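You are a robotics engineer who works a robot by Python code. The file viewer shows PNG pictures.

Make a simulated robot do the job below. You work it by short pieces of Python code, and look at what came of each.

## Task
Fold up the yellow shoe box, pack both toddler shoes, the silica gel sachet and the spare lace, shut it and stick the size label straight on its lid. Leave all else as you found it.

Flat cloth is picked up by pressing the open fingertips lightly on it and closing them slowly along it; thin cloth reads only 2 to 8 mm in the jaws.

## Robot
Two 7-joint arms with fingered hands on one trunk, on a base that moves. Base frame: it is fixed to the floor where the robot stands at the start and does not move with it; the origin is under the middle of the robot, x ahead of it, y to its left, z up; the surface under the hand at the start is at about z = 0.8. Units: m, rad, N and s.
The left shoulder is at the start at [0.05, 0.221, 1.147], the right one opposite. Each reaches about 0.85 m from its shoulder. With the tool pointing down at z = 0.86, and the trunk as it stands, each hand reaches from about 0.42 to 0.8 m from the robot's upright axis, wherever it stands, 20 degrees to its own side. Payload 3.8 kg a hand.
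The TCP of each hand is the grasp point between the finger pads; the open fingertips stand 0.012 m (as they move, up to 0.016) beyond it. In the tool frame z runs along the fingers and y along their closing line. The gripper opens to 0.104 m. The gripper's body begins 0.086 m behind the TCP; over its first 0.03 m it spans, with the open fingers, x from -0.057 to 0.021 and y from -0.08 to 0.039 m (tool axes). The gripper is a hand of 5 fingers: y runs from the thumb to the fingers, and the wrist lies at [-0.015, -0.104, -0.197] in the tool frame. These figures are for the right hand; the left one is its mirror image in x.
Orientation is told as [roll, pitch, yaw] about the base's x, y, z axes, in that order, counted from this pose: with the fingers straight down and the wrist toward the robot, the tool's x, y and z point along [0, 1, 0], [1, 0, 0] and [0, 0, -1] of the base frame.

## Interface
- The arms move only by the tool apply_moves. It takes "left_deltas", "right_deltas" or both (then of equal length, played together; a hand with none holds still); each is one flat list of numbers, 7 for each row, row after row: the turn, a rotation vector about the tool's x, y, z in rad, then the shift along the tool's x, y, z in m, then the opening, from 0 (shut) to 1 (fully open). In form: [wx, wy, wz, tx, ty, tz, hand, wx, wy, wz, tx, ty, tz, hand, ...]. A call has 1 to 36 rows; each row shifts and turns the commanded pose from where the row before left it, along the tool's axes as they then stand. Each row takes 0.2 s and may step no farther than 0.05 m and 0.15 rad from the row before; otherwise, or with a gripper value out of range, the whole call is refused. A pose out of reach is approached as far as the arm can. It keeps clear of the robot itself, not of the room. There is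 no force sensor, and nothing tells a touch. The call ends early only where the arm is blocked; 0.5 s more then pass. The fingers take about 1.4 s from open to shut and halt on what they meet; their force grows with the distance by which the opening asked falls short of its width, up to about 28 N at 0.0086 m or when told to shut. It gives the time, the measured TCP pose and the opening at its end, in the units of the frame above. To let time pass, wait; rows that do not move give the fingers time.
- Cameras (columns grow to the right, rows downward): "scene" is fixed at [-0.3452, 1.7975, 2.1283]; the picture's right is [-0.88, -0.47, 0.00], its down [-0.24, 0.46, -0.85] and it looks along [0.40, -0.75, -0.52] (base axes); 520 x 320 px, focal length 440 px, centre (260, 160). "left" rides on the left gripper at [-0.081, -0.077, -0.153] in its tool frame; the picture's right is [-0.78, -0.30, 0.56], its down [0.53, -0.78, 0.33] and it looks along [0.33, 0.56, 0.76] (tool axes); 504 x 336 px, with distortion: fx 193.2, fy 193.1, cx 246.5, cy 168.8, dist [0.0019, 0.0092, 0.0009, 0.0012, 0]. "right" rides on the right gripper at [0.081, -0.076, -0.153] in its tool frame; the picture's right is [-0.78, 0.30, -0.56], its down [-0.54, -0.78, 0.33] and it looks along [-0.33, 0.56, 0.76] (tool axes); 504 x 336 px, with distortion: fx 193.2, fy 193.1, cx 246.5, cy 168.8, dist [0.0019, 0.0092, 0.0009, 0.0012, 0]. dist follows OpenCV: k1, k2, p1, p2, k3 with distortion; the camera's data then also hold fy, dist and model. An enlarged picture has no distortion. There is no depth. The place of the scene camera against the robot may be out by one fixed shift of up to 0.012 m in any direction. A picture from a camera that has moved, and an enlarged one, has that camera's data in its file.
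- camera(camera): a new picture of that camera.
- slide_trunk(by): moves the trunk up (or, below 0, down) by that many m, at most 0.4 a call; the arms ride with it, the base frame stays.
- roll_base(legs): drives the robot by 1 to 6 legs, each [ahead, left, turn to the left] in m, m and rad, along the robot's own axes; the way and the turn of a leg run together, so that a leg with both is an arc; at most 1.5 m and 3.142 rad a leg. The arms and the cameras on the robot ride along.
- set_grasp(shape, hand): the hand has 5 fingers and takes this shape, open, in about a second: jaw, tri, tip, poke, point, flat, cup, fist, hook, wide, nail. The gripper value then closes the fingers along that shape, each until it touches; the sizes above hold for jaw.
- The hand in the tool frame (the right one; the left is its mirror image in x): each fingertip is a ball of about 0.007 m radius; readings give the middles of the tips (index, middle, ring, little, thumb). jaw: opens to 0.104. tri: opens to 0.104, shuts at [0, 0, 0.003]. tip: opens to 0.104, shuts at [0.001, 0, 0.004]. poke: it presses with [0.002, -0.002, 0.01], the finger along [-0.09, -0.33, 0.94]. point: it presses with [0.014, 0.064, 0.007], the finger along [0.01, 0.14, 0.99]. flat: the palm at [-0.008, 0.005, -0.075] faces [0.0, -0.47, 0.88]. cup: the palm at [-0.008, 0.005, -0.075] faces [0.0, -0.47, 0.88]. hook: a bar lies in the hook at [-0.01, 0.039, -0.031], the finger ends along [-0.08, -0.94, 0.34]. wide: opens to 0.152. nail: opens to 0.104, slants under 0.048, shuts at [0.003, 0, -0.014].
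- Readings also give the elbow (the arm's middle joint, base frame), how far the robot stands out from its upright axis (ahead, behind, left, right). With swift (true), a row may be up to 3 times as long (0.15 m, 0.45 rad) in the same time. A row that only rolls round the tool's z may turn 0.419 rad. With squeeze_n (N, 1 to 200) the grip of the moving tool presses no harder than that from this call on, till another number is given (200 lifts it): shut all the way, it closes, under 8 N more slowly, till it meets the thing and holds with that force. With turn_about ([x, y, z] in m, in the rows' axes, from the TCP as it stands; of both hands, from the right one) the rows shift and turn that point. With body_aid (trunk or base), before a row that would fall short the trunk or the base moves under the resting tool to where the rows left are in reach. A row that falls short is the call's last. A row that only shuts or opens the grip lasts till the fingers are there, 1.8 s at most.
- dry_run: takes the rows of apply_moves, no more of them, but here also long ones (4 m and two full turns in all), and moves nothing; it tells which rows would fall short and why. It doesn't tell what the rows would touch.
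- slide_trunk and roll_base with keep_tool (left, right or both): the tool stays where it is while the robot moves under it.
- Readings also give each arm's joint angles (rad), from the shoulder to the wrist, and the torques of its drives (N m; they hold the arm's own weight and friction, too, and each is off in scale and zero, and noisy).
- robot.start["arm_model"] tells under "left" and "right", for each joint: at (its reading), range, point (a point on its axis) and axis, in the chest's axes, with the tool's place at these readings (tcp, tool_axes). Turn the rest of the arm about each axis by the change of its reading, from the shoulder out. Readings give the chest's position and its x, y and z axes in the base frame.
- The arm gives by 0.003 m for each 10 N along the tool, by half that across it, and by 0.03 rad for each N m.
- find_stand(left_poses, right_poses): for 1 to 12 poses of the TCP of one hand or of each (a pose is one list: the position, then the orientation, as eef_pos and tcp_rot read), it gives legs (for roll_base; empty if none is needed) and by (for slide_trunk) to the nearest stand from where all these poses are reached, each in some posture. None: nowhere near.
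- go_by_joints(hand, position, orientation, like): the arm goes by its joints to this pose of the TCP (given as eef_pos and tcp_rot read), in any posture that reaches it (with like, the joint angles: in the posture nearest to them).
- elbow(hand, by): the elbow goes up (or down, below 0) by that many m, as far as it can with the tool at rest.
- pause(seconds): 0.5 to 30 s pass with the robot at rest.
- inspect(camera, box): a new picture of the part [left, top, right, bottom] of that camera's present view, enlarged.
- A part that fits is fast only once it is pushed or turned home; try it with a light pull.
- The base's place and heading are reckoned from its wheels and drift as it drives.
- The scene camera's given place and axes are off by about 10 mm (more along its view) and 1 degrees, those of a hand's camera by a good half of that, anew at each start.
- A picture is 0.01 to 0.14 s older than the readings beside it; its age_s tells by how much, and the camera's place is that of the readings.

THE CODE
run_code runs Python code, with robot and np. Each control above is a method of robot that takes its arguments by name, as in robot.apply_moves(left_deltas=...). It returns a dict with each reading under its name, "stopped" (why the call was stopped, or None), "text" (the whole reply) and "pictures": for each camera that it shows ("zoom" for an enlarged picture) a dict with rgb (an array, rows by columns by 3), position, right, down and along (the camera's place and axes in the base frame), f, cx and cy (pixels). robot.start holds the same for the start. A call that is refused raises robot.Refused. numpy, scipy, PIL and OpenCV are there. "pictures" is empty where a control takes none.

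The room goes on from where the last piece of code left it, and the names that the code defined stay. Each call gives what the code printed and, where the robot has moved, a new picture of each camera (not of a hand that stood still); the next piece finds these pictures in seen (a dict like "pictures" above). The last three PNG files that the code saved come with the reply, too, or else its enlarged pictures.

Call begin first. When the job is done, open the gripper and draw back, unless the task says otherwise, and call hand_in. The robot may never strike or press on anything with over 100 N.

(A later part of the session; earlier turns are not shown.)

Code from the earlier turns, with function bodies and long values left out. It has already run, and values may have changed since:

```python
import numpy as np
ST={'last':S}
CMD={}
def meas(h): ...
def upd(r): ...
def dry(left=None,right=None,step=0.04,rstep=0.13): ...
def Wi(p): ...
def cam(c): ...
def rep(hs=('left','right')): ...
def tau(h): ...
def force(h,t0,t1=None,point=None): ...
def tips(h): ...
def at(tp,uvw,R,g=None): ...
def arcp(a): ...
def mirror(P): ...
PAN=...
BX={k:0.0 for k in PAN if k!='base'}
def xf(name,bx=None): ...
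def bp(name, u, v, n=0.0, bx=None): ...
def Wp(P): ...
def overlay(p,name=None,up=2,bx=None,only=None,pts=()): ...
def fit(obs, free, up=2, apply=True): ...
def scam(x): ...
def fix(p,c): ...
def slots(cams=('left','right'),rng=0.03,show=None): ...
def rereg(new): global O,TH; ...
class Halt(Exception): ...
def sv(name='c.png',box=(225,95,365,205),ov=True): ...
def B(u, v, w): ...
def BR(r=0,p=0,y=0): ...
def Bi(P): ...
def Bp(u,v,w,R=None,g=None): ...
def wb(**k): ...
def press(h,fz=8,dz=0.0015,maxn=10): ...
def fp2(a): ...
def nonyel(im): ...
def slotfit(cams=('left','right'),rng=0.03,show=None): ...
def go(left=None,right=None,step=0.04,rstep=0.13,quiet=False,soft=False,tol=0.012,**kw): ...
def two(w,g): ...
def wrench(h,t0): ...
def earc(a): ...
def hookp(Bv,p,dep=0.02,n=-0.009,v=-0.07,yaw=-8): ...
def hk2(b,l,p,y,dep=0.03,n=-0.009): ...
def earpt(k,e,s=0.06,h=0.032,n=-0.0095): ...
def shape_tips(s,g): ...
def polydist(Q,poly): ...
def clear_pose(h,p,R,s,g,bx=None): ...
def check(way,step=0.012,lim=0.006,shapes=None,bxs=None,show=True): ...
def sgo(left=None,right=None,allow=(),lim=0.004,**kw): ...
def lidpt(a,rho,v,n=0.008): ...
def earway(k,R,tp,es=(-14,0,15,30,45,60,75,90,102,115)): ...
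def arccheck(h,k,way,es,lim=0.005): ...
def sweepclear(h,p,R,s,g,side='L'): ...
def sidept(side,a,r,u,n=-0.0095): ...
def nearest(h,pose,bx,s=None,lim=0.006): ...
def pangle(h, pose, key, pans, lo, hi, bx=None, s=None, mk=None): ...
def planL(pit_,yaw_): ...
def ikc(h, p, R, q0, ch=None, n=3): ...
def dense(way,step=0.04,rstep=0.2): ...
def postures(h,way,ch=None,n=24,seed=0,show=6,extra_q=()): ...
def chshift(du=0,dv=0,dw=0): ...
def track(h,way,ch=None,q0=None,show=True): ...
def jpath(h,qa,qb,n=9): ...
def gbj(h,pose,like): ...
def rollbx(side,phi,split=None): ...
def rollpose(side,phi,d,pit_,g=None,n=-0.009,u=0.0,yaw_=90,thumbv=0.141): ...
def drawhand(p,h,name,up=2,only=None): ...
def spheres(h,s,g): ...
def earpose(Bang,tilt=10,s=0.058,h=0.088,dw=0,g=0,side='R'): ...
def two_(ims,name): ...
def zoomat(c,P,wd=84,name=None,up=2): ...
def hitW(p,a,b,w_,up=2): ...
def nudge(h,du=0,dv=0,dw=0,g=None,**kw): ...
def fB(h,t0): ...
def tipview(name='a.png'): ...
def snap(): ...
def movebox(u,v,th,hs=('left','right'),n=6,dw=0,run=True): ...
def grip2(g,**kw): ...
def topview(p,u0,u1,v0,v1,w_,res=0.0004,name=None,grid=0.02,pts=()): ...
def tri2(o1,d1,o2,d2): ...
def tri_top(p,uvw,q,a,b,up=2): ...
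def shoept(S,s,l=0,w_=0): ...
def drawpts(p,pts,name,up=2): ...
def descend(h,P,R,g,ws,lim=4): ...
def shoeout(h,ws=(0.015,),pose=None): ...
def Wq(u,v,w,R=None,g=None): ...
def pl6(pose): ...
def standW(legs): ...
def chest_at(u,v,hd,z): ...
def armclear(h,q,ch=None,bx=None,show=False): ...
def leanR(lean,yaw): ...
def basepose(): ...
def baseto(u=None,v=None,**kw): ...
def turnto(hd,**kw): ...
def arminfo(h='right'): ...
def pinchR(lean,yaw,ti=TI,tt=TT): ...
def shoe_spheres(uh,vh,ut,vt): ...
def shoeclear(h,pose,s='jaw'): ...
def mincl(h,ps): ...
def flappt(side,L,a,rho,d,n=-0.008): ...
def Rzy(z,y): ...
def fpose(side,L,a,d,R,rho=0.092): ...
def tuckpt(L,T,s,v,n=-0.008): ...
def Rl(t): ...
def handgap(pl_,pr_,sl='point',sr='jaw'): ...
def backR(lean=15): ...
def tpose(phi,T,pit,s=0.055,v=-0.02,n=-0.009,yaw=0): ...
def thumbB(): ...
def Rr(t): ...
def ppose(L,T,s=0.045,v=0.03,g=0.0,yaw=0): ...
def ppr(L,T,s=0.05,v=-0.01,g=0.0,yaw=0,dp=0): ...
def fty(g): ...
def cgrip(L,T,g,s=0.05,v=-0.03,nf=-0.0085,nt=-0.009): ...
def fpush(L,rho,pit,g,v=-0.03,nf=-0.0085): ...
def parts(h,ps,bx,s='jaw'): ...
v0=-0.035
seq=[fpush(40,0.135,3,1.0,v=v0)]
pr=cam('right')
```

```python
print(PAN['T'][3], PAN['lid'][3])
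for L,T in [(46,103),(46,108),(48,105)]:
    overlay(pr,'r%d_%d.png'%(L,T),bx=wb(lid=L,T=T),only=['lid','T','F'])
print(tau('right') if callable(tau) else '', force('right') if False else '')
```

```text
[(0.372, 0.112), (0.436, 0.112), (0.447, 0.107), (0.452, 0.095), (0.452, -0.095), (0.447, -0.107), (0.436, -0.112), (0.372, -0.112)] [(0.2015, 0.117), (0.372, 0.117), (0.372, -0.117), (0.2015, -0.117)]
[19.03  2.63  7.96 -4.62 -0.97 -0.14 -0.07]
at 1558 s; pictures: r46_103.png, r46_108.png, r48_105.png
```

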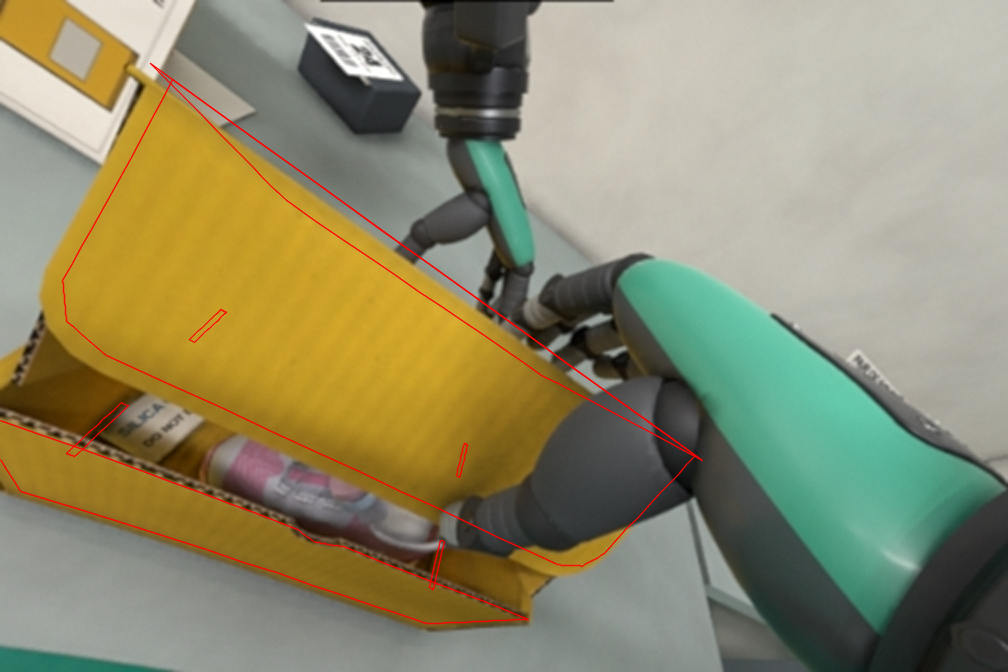

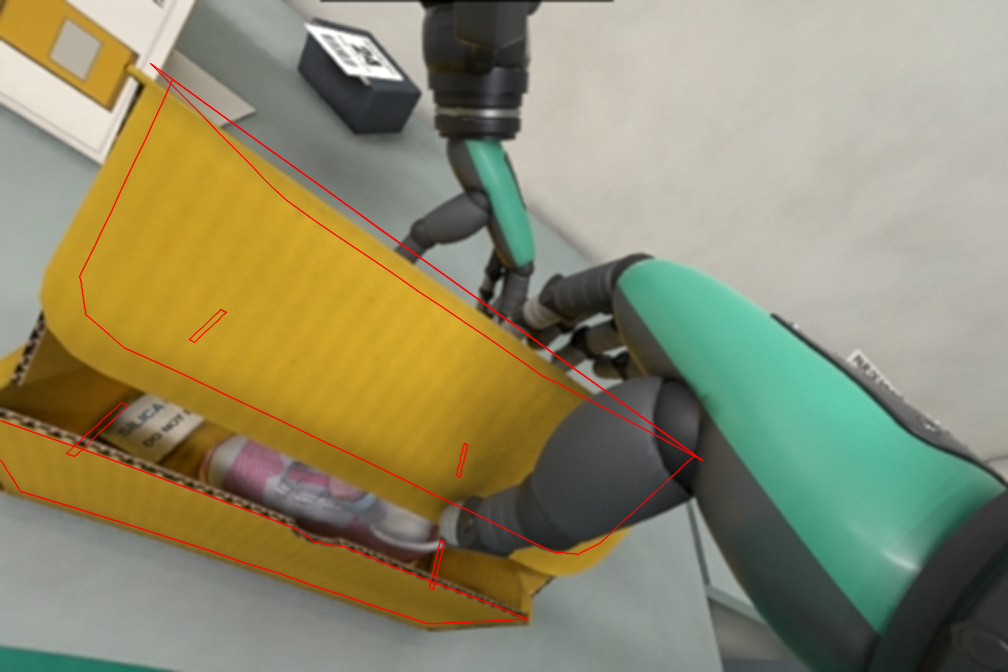

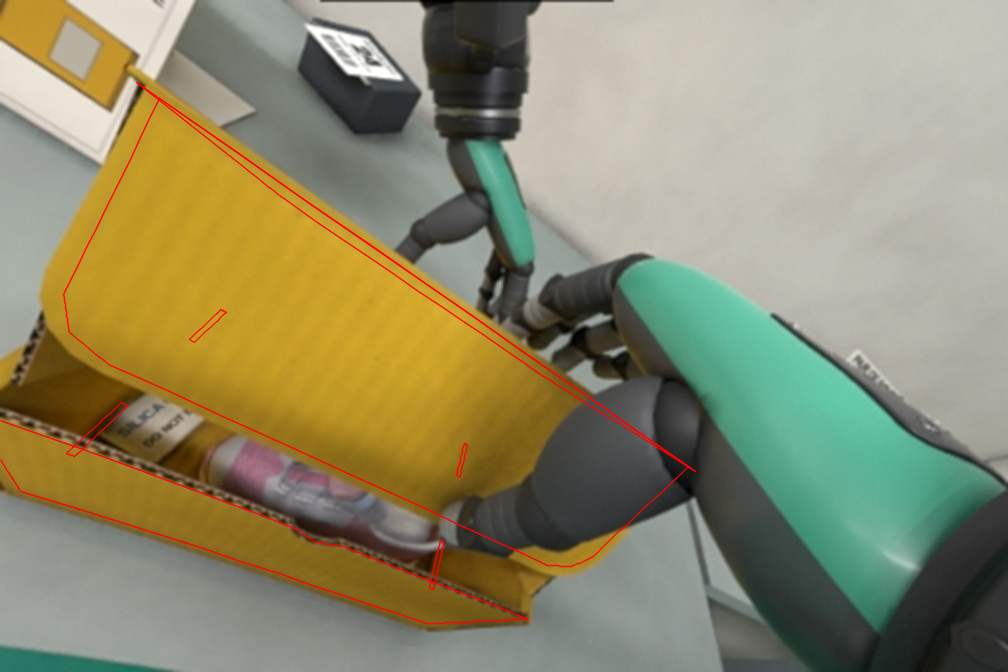

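```python
BX['lid']=48;BX['T']=100
print('thumb model', np.round(Bi(tuckpt(48,100,0.045,v0,-0.009)),4), np.round(Bi(tuckpt(48,100,0.05,v0,-0.009)),4), np.round(Bi(tuckpt(48,100,0.055,v0,-0.009)),4))
print('finger model', [np.round(Bi(lidpt(48,r_,v0,-0.0085)),4) for r_ in (0.11,0.115,0.12)])
for g in (0.77,0.7):
  for s_ in (0.055,):
    for L,T in [(48,100),(52,108),(59,108),(65,108),(69,108)]:
        P,rho,pit=cgrip(L,T,g,s=s_,v=v0); print(g,L,T,'rho %.3f pit %.1f'%(rho,pit), np.round(Bi(Wi(P[0])),4),end=' | ')
        nearest('right',P,wb(lid=L,T=T),'jaw',0.006)
```

```text
thumb model [-0.0705 -0.035   0.2006] [-0.0732 -0.035   0.1963] [-0.0758 -0.035   0.1921]
finger model [array([ 0.0116, -0.035 ,  0.1991]), array([ 0.008 , -0.035 ,  0.2025]), array([ 0.0043, -0.035 ,  0.2058])]
0.77 48 100 rho 0.100 pit -0.6 [-0.0278 -0.035   0.1956] | 0.77 52 108 rho 0.091 pit -4.1 [-0.0264 -0.035   0.1827] | 0.77 59 108 rho 0.091 pit -11.1 [-0.0334 -0.035   0.1684] | 0.77 65 108 rho 0.091 pit -17.1 [-0.0379 -0.035   0.1555] | 0.77 69 108 rho 0.091 pit -21.1 [-0.0402 -0.035   0.1467] | 0.7 48 100 rho 0.110 pit -5.2 [-0.0319 -0.035   0.1991] | 0.7 52 108 rho 0.102 pit -8.6 [-0.0307 -0.035   0.1858] | 0.7 59 108 rho 0.102 pit -15.6 [-0.038 -0.035  0.171] | 0.7 65 108 rho 0.102 pit -21.6 [-0.0428 -0.035   0.1576] | 0.7 69 108 rho 0.102 pit -25.6 [-0.0452 -0.035   0.1485] |
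at 1558 s; pictures: none, as the robot has not moved
```

```python
gC=0.74
P1,rho,pit=cgrip(54,108,gC,s=0.052,v=v0); print(rho,pit,nearest('right',P1,wb(lid=54,T=108),'jaw',0.006))
r=go(right=[P1],step=0.008,rstep=0.06,soft=True)
BX['lid']=54;BX['T']=108
pr=cam('right'); overlay(pr,'r.png',only=['lid','T','F'])
p=sv('s.png',(265,100,355,190),ov=False)
print([np.round(Bi(t),4) for t in tips('right')]); print(np.round(ST['last']['right_fingertips'],4))
```

```text
0.09393435257189979 -5.455169369043302 [('ring', 'lid', 3), ('idx', 'lid', 0), ('thumb', 'lid', 6), ('mid', 'lid', 0), ('thumb', 'T', -1)]
right W [-0.0582 -0.0162  0.1824] rpy [ 0.  -5.6 -1.4] gap 0.0757 jaw err mm [-0.3  1.2  1.5] deg [-0.  -0.1  0.1] q [ 2.19  0.05 -1.66  1.71  1.23 -1.24  1.38]
[array([ 0.0136, -0.0283,  0.1833]), array([ 0.0185, -0.0447,  0.1824]), array([ 0.0179, -0.0607,  0.1875]), array([ 0.0132, -0.0761,  0.1997]), array([-0.0747, -0.0339,  0.1751])]
[[ 0.0054  0.0429  0.0033]
 [-0.011   0.0477  0.0046]
 [-0.027   0.0475 -0.0005]
 [-0.0424  0.044  -0.0131]
 [ 0.0001 -0.0458  0.0029]]
at 1559 s; pictures: scene, right, r.png, s.png
```

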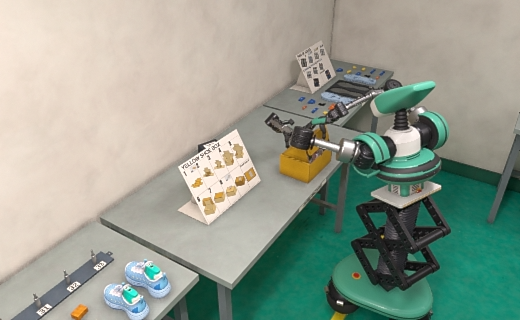

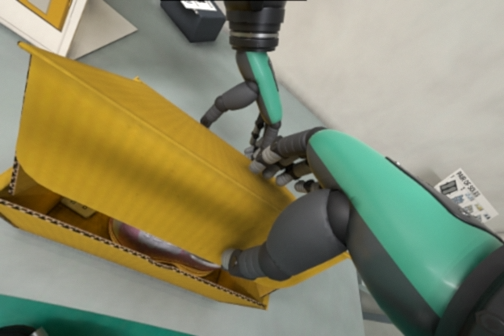

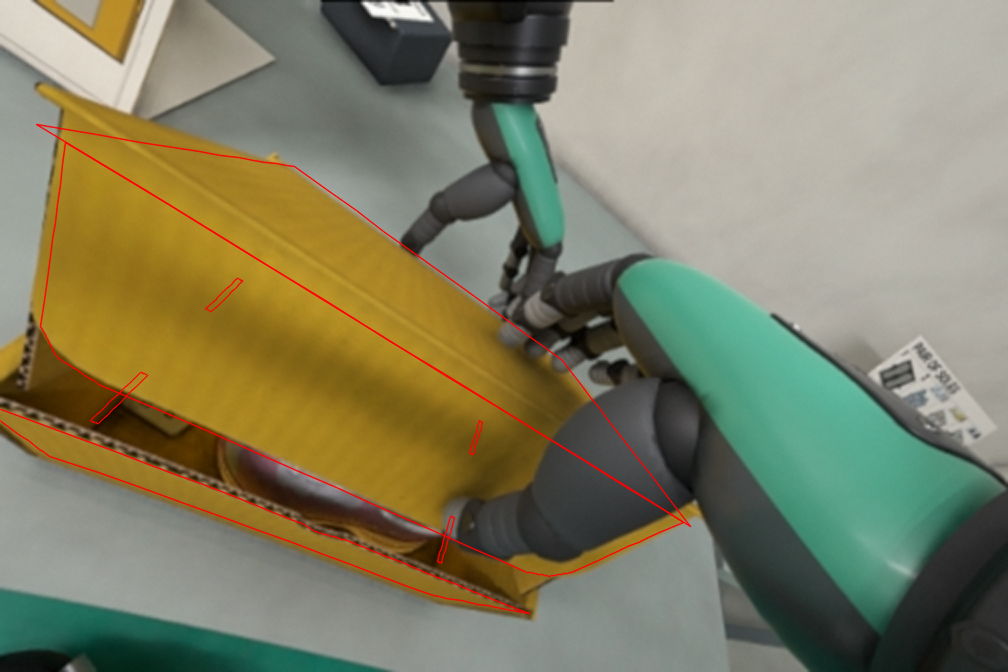

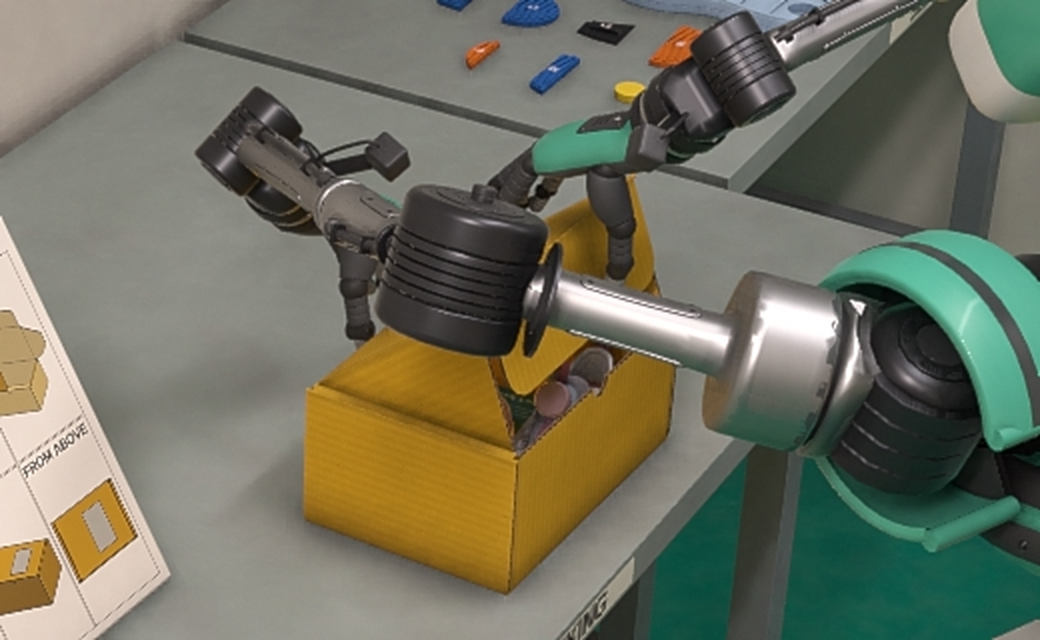

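```python
fit([(pr,'lid',0.372,0.117,42,92),(pr,'T',0.436,0.112,35,305),(pr,'T',0.452,0.095,90,372)],['lid','T'],apply=False)
Ps=[cgrip(L,108,gC,s=0.052,v=v0)[0] for L in (58,62)]
r=go(right=Ps,step=0.012,rstep=0.06,soft=True)
BX['lid']=60;BX['T']=108
pr=cam('right'); overlay(pr,'r.png',only=['lid','T','F'])
p=sv('s.png',(275,120,345,190),ov=False)
print([np.round(Bi(t),4) for t in tips('right')])
```

```text
{'lid': 51.2109, 'T': 106.7652} res mm [ 3.6 -0.8  0.5  2.7  1.9  1.7]
right W [-0.066  -0.0144  0.1649] rpy [  0.3 -13.5  -1.5] gap 0.0773 jaw err mm [-0.6  2.7  0.8] deg [ 0.3 -0.   0.1] q [ 2.2   0.08 -1.73  1.86  1.02 -1.21  1.58]
[array([ 0.005 , -0.0261,  0.1713]), array([ 0.0102, -0.0432,  0.1715]), array([ 0.0088, -0.0593,  0.1763]), array([ 0.0009, -0.0759,  0.1863]), array([-0.0819, -0.0324,  0.1511])]
at 1561 s; pictures: scene, right, r.png, s.png
```

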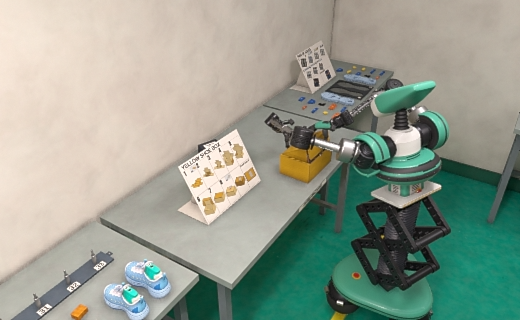

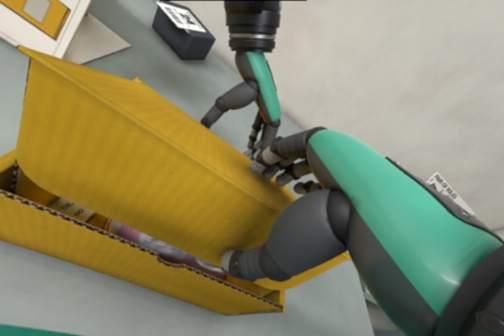

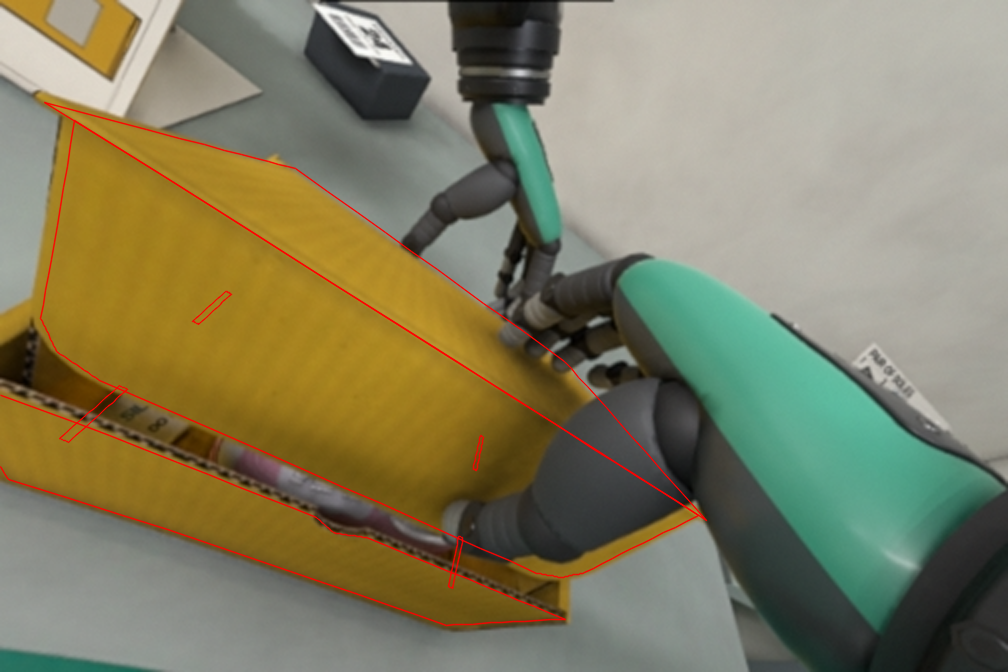

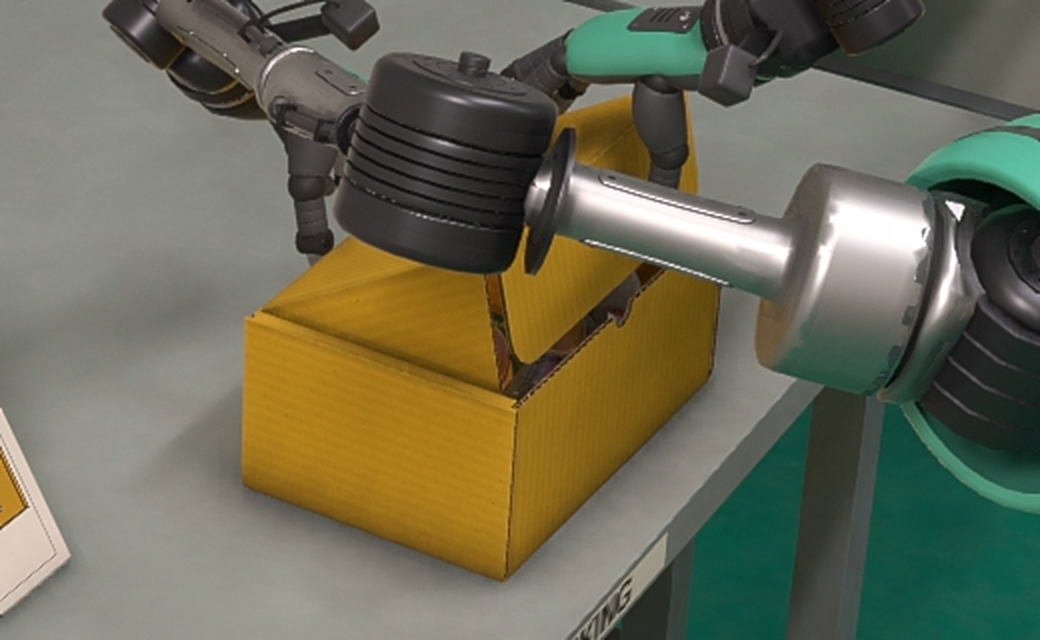

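```python
Ps=[cgrip(L,109,gC,s=0.052,v=v0)[0] for L in (66,69.5)]
r=go(right=Ps,step=0.012,rstep=0.06,soft=True)
BX['lid']=67;BX['T']=108
pr=cam('right'); overlay(pr,'r.png',only=['lid','T','F'])
p=sv('s.png',(275,120,345,190),ov=False)
print([np.round(Bi(t),4) for t in tips('right')])
```

```text
right W [-0.071  -0.0149  0.1482] rpy [  0.1 -20.9  -1.2] gap 0.0759 jaw err mm [-1.6  2.1  0.9] deg [ 0.1 -0.   0.3] q [ 2.18  0.08 -1.8   1.96  0.8  -1.24  1.75]
[array([-0.0012, -0.0266,  0.1599]), array([ 0.004 , -0.0437,  0.1609]), array([ 0.0021, -0.0597,  0.1656]), array([-0.007 , -0.0764,  0.1745]), array([-0.0853, -0.0332,  0.1285])]
at 1562 s; pictures: scene, right, r.png, s.png
```

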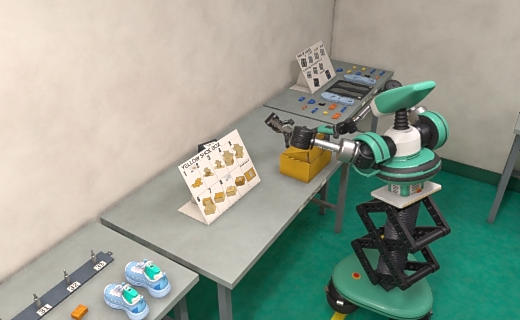

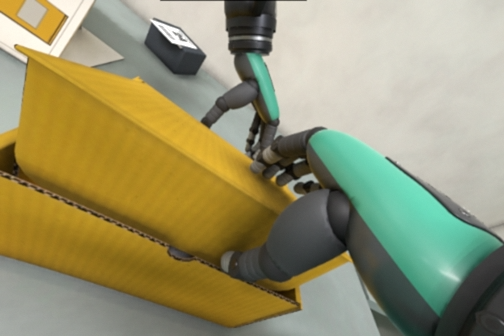

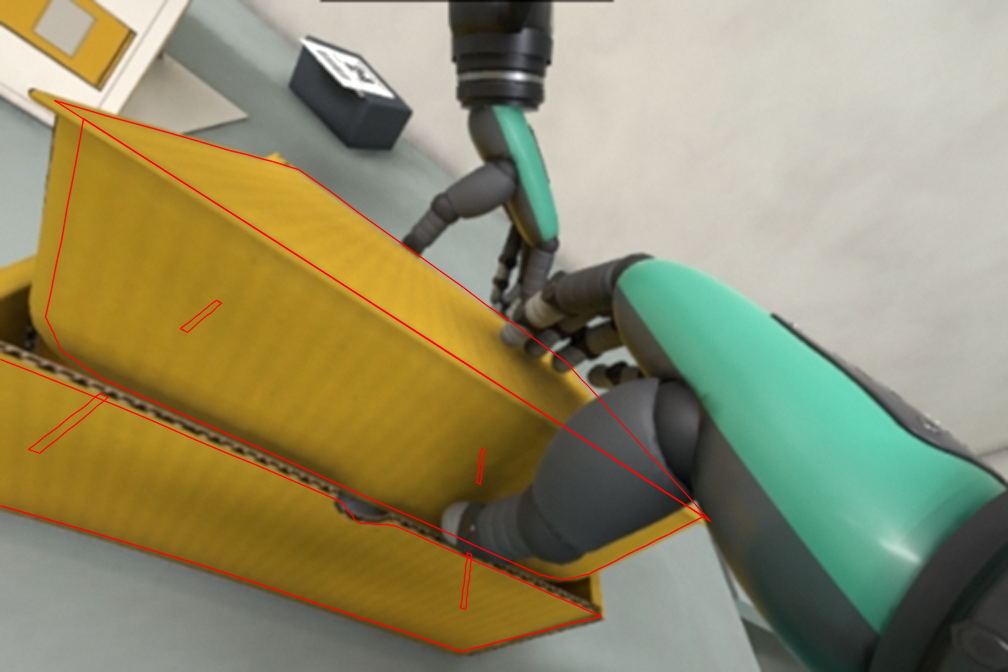

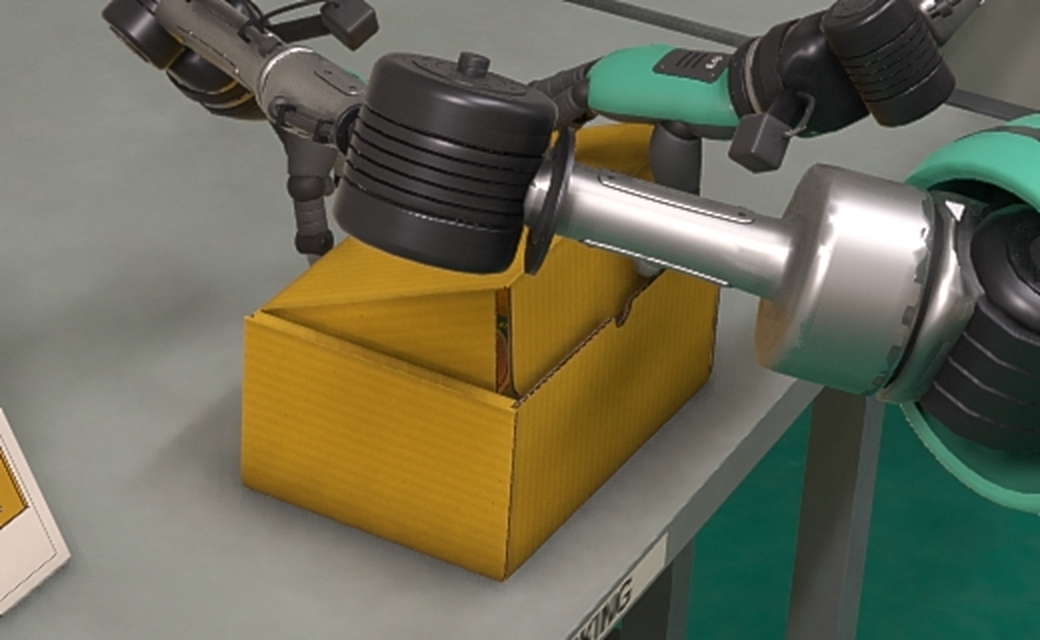

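```python
F_,T_=fty(gC)
Ps=[at(T_,B(-0.0860,v0,0.129),BR(0,-15,0),gC), at(T_,B(-0.096,v0,0.134),BR(0,-6,0),gC)]
for P in Ps: print(np.round(Bi(Wi(P[0]+P[1]@F_)),4))
r=go(right=Ps,step=0.006,rstep=0.05,soft=True)
BX['lid']=76;BX['T']=100
pr=cam('right'); overlay(pr,'r.png',only=['lid','T','F'])
p=sv('s.png',(275,120,345,190),ov=False)
print([np.round(Bi(t),4) for t in tips('right')])
```

```text
[ 0.0031 -0.035   0.1518]
[-0.0044 -0.035   0.1426]
right W [-0.0786 -0.0167  0.1431] rpy [-0.  -6.4 -1.5] gap 0.0736 jaw err mm [0.3 0.  1.3] deg [-0.  -0.4  0. ] q [ 2.15  0.07 -1.74  1.83  1.12 -1.22  1.52]
[array([-0.007 , -0.0291,  0.1448]), array([-0.0019, -0.0459,  0.1439]), array([-0.0043, -0.0618,  0.1484]), array([-0.0093, -0.0785,  0.1599]), array([-0.092 , -0.0347,  0.1355])]
at 1564 s; pictures: scene, right, r.png, s.png
```

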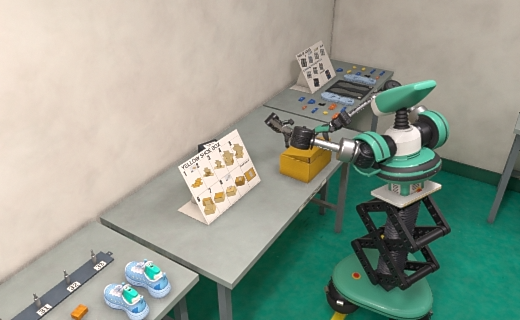

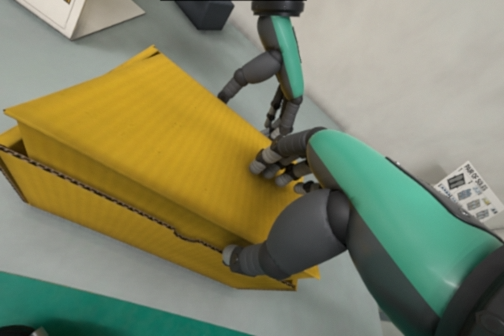

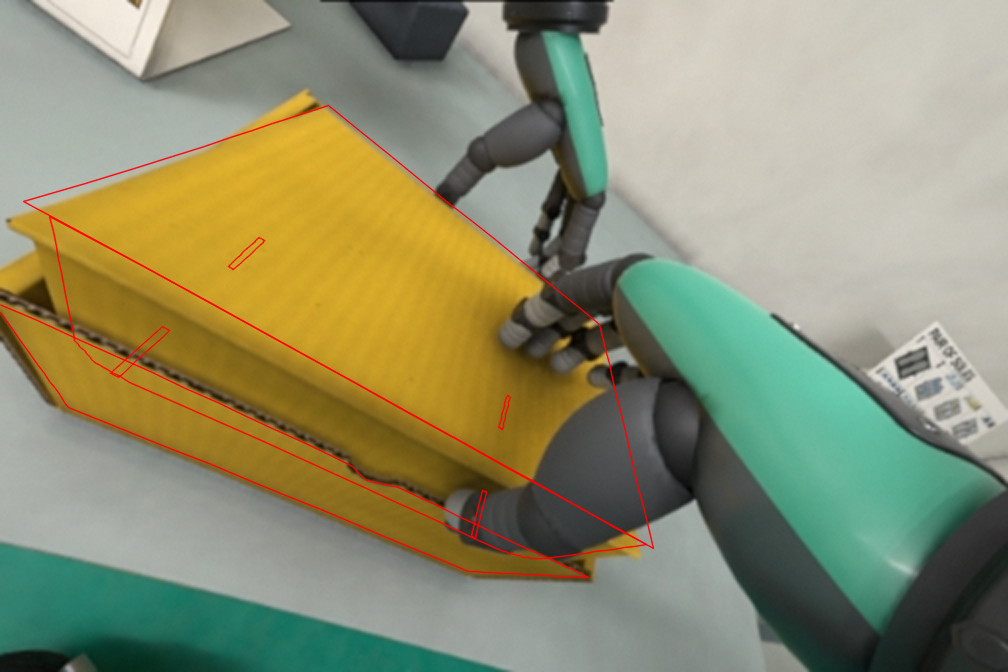

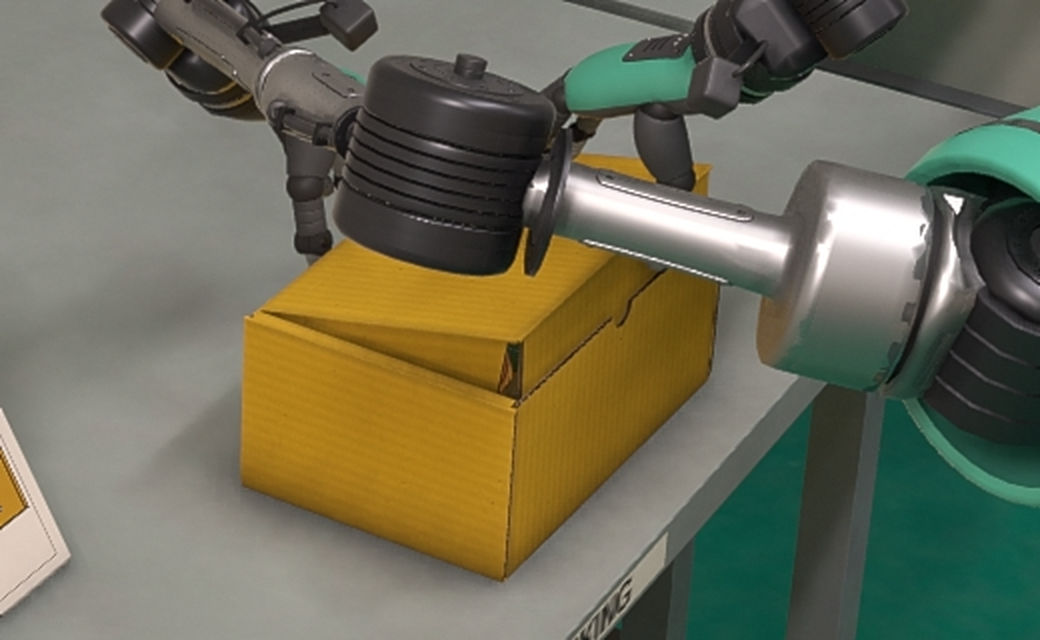

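```python
print(np.round(Bi(lidpt(90,0.125,v0,-0.0085)),4))
Ps=[fpush(82,0.105,0,0.8,v=v0),fpush(87,0.12,4,0.8,v=v0)]
f0=fB('right') if False else None
r=go(right=Ps,step=0.006,rstep=0.05,soft=True)
BX['lid']=87;BX['T']=93
pr=cam('right'); overlay(pr,'r.png',only=['lid','F'])
p=sv('s.png',(275,120,345,190),ov=False)
print([np.round(Bi(t),4) for t in tips('right')])
```

```text
[-0.0379 -0.035   0.1281]
right W [-0.111  -0.0143  0.1422] rpy [-0.1  4.  -1.6] gap 0.084 jaw err mm [-1.8  1.6  0.5] deg [-0.1  0.  -0. ] q [ 2.13  0.07 -1.67  1.8   1.32 -1.29  1.4 ]
[array([-0.0347, -0.0273,  0.1362]), array([-0.035 , -0.0445,  0.1343]), array([-0.0333, -0.0609,  0.1389]), array([-0.035 , -0.0756,  0.1525]), array([-0.1312, -0.0332,  0.1424])]
at 1565 s; pictures: scene, right, r.png, s.png
```

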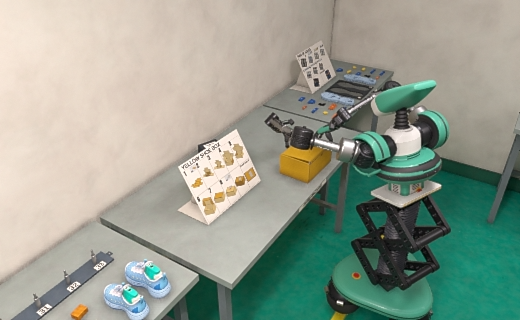

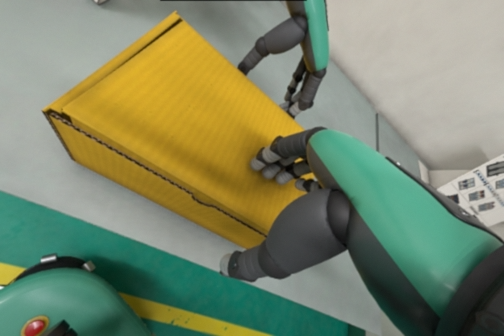

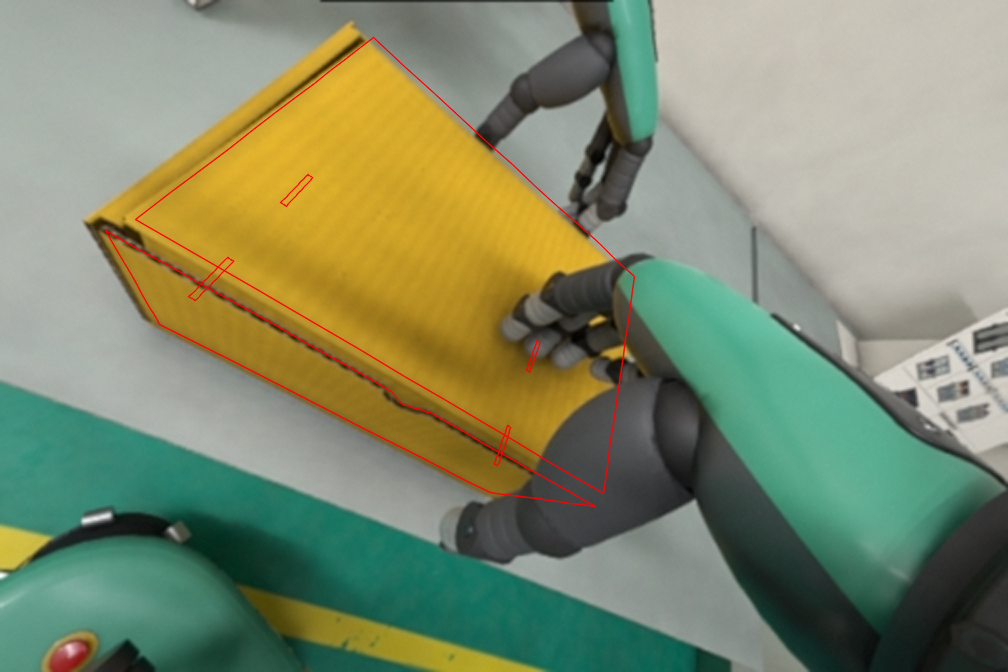

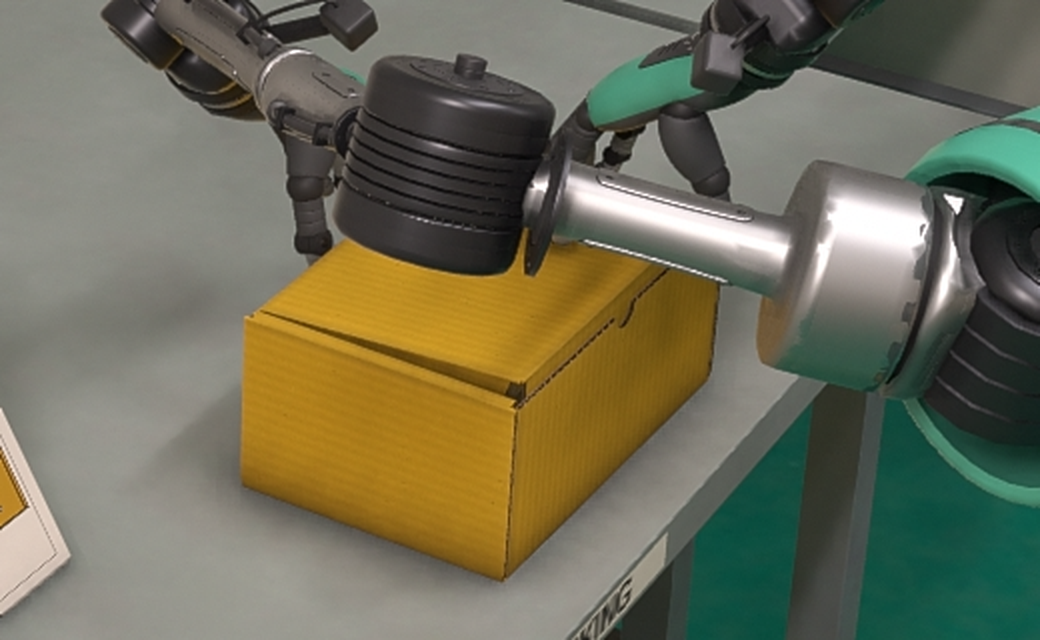

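```python
nudge('right',dw=-0.001); t0=tau('right')
for i in range(5):
    nudge('right',dw=-0.0015)
    F=fB('right',t0); print(i,F,np.round(Bi(tips('right')[1]),4), round((meas('right')[0][2]-CMD['right'][0][2])*1000,1))
    if F[2]>7: break
BX['lid']=90;BX['T']=90
pr=cam('right'); overlay(pr,'r.png',only=['lid','F'])
p=sv('s.png',(275,120,345,190),ov=False)
pl=cam('left'); overlay(pl,'l.png',only=['lid','B'])
```

```text
0 [-0.4  0.1 -0.3] [-0.035  -0.0462  0.132 ] 0.8
1 [-0.7 -0.3  0.2] [-0.0341 -0.0442  0.131 ] 1.1
2 [-0.4  0.2 -0.6] [-0.0314 -0.0461  0.129 ] 0.1
3 [-0.3 -0.3 -0.1] [-0.0325 -0.0461  0.1277] 0.6
4 [-1.   0.1  1.8] [-0.0322 -0.0459  0.1272] 1.6
at 1569 s; pictures: scene, right, r.png, s.png, l.png
```

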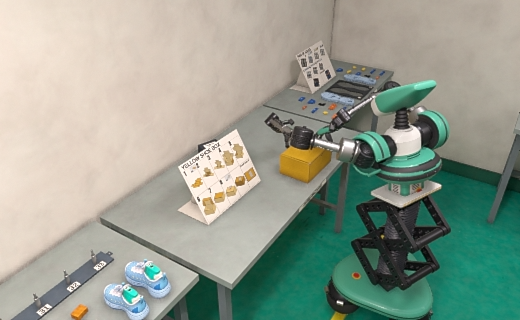

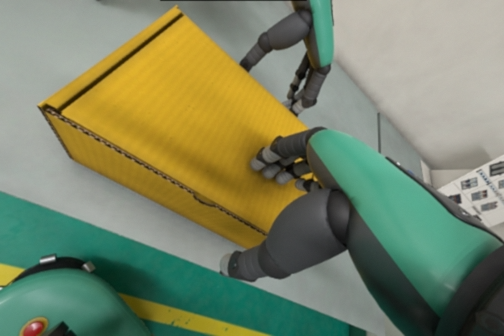

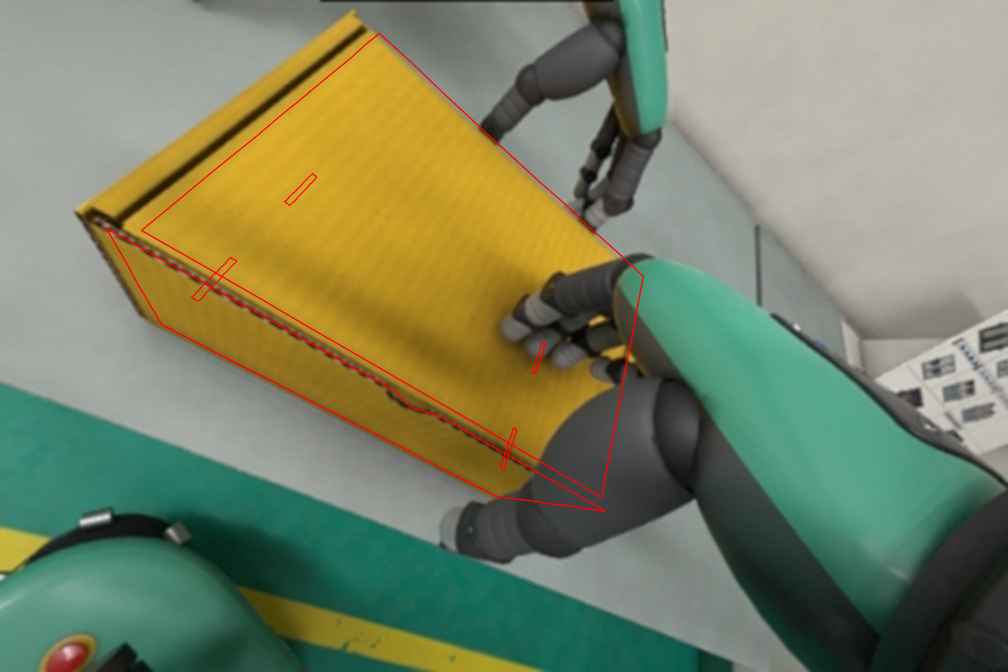

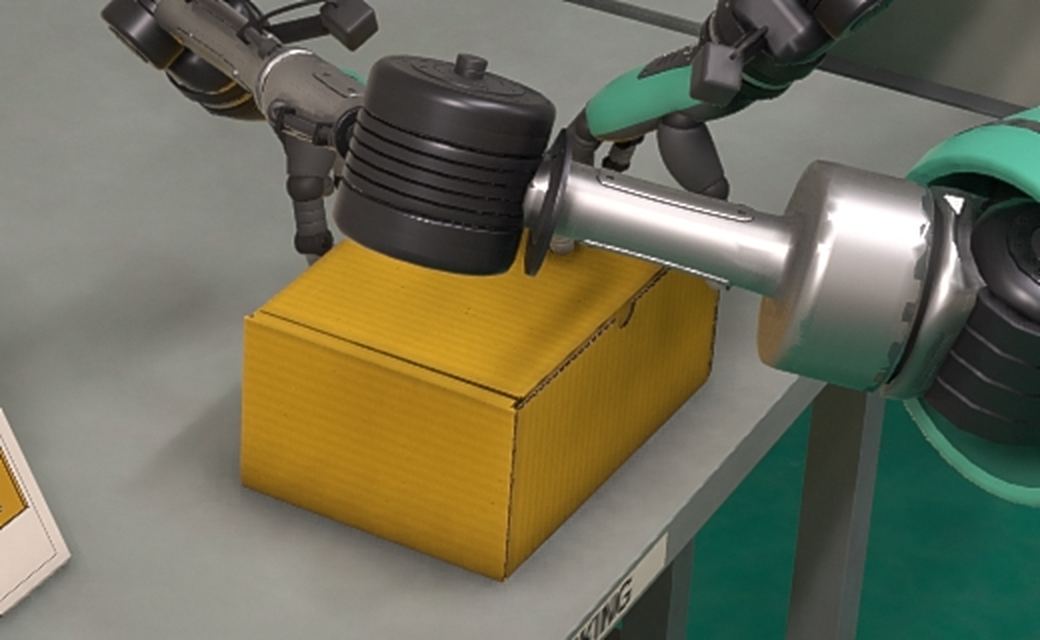

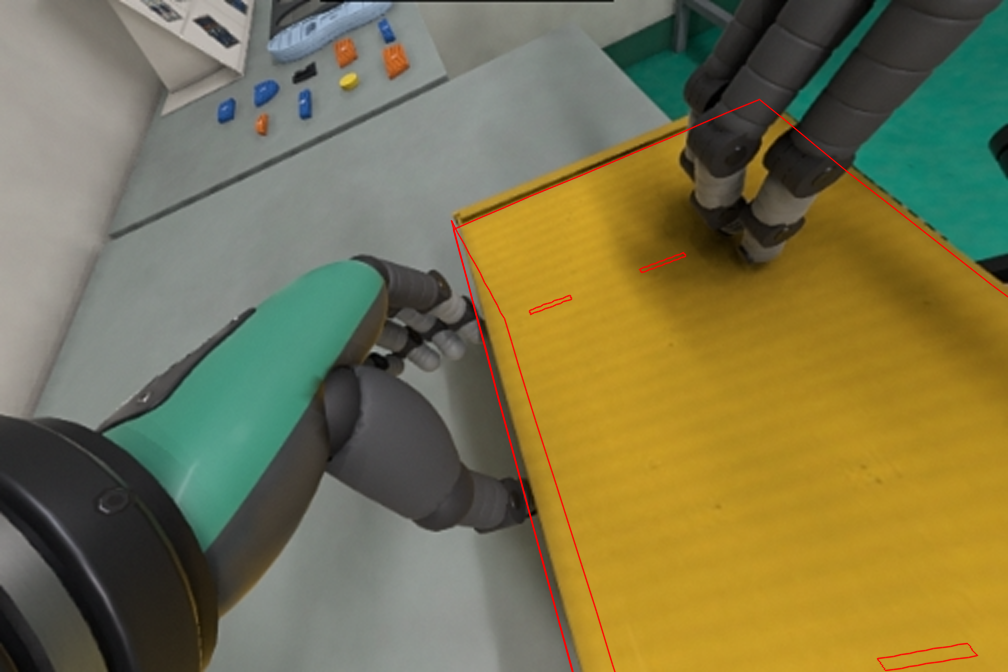

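```python
for i in range(2):
    nudge('right',dw=-0.001)
    F=fB('right',t0); print(i,F,np.round(Bi(tips('right')[1]),4), round((meas('right')[0][2]-CMD['right'][0][2])*1000,1))
    if F[2]>4: break
nudge('left',du=0.027)
upd(robot.pause(seconds=30))
print(fB('right',t0),np.round(Bi(tips('right')[1]),4))
p=sv('s.png',(275,120,345,190),ov=False)
```

```text
0 [1.1 0.6 1.3] [-0.0329 -0.0455  0.1279] 3.1
1 [-0.1 -0.2  4.2] [-0.0335 -0.0446  0.1263] 2.5
[-0.7 -0.4  4.2] [-0.0319 -0.0449  0.1267]
at 1600 s; pictures: scene, left, s.png
```

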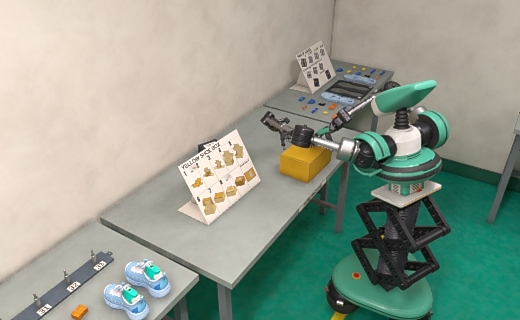

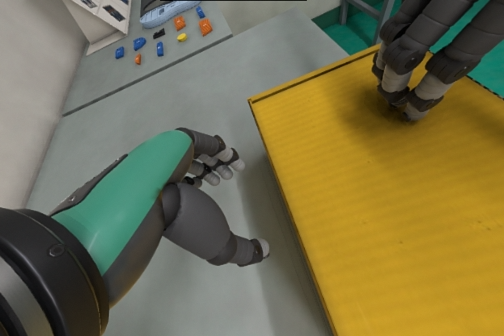

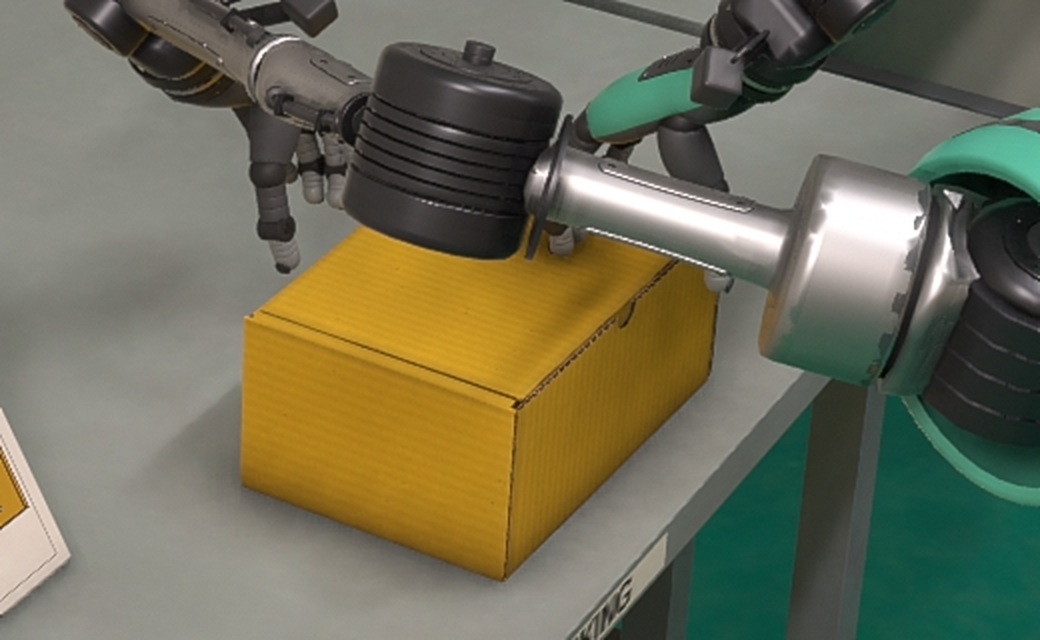

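```python
nudge('right',dw=0.012,step=0.002)
nudge('right',dw=0.04,step=0.01)
upd(robot.pause(seconds=5))
p=sv('s.png',(275,120,345,190),ov=False)
pr=cam('right'); overlay(pr,'r.png',only=['lid','F'])
pl=cam('left'); overlay(pl,'l.png',only=['lid','B'])
```

```text
at 1608 s; pictures: scene, right, s.png, r.png, l.png
```

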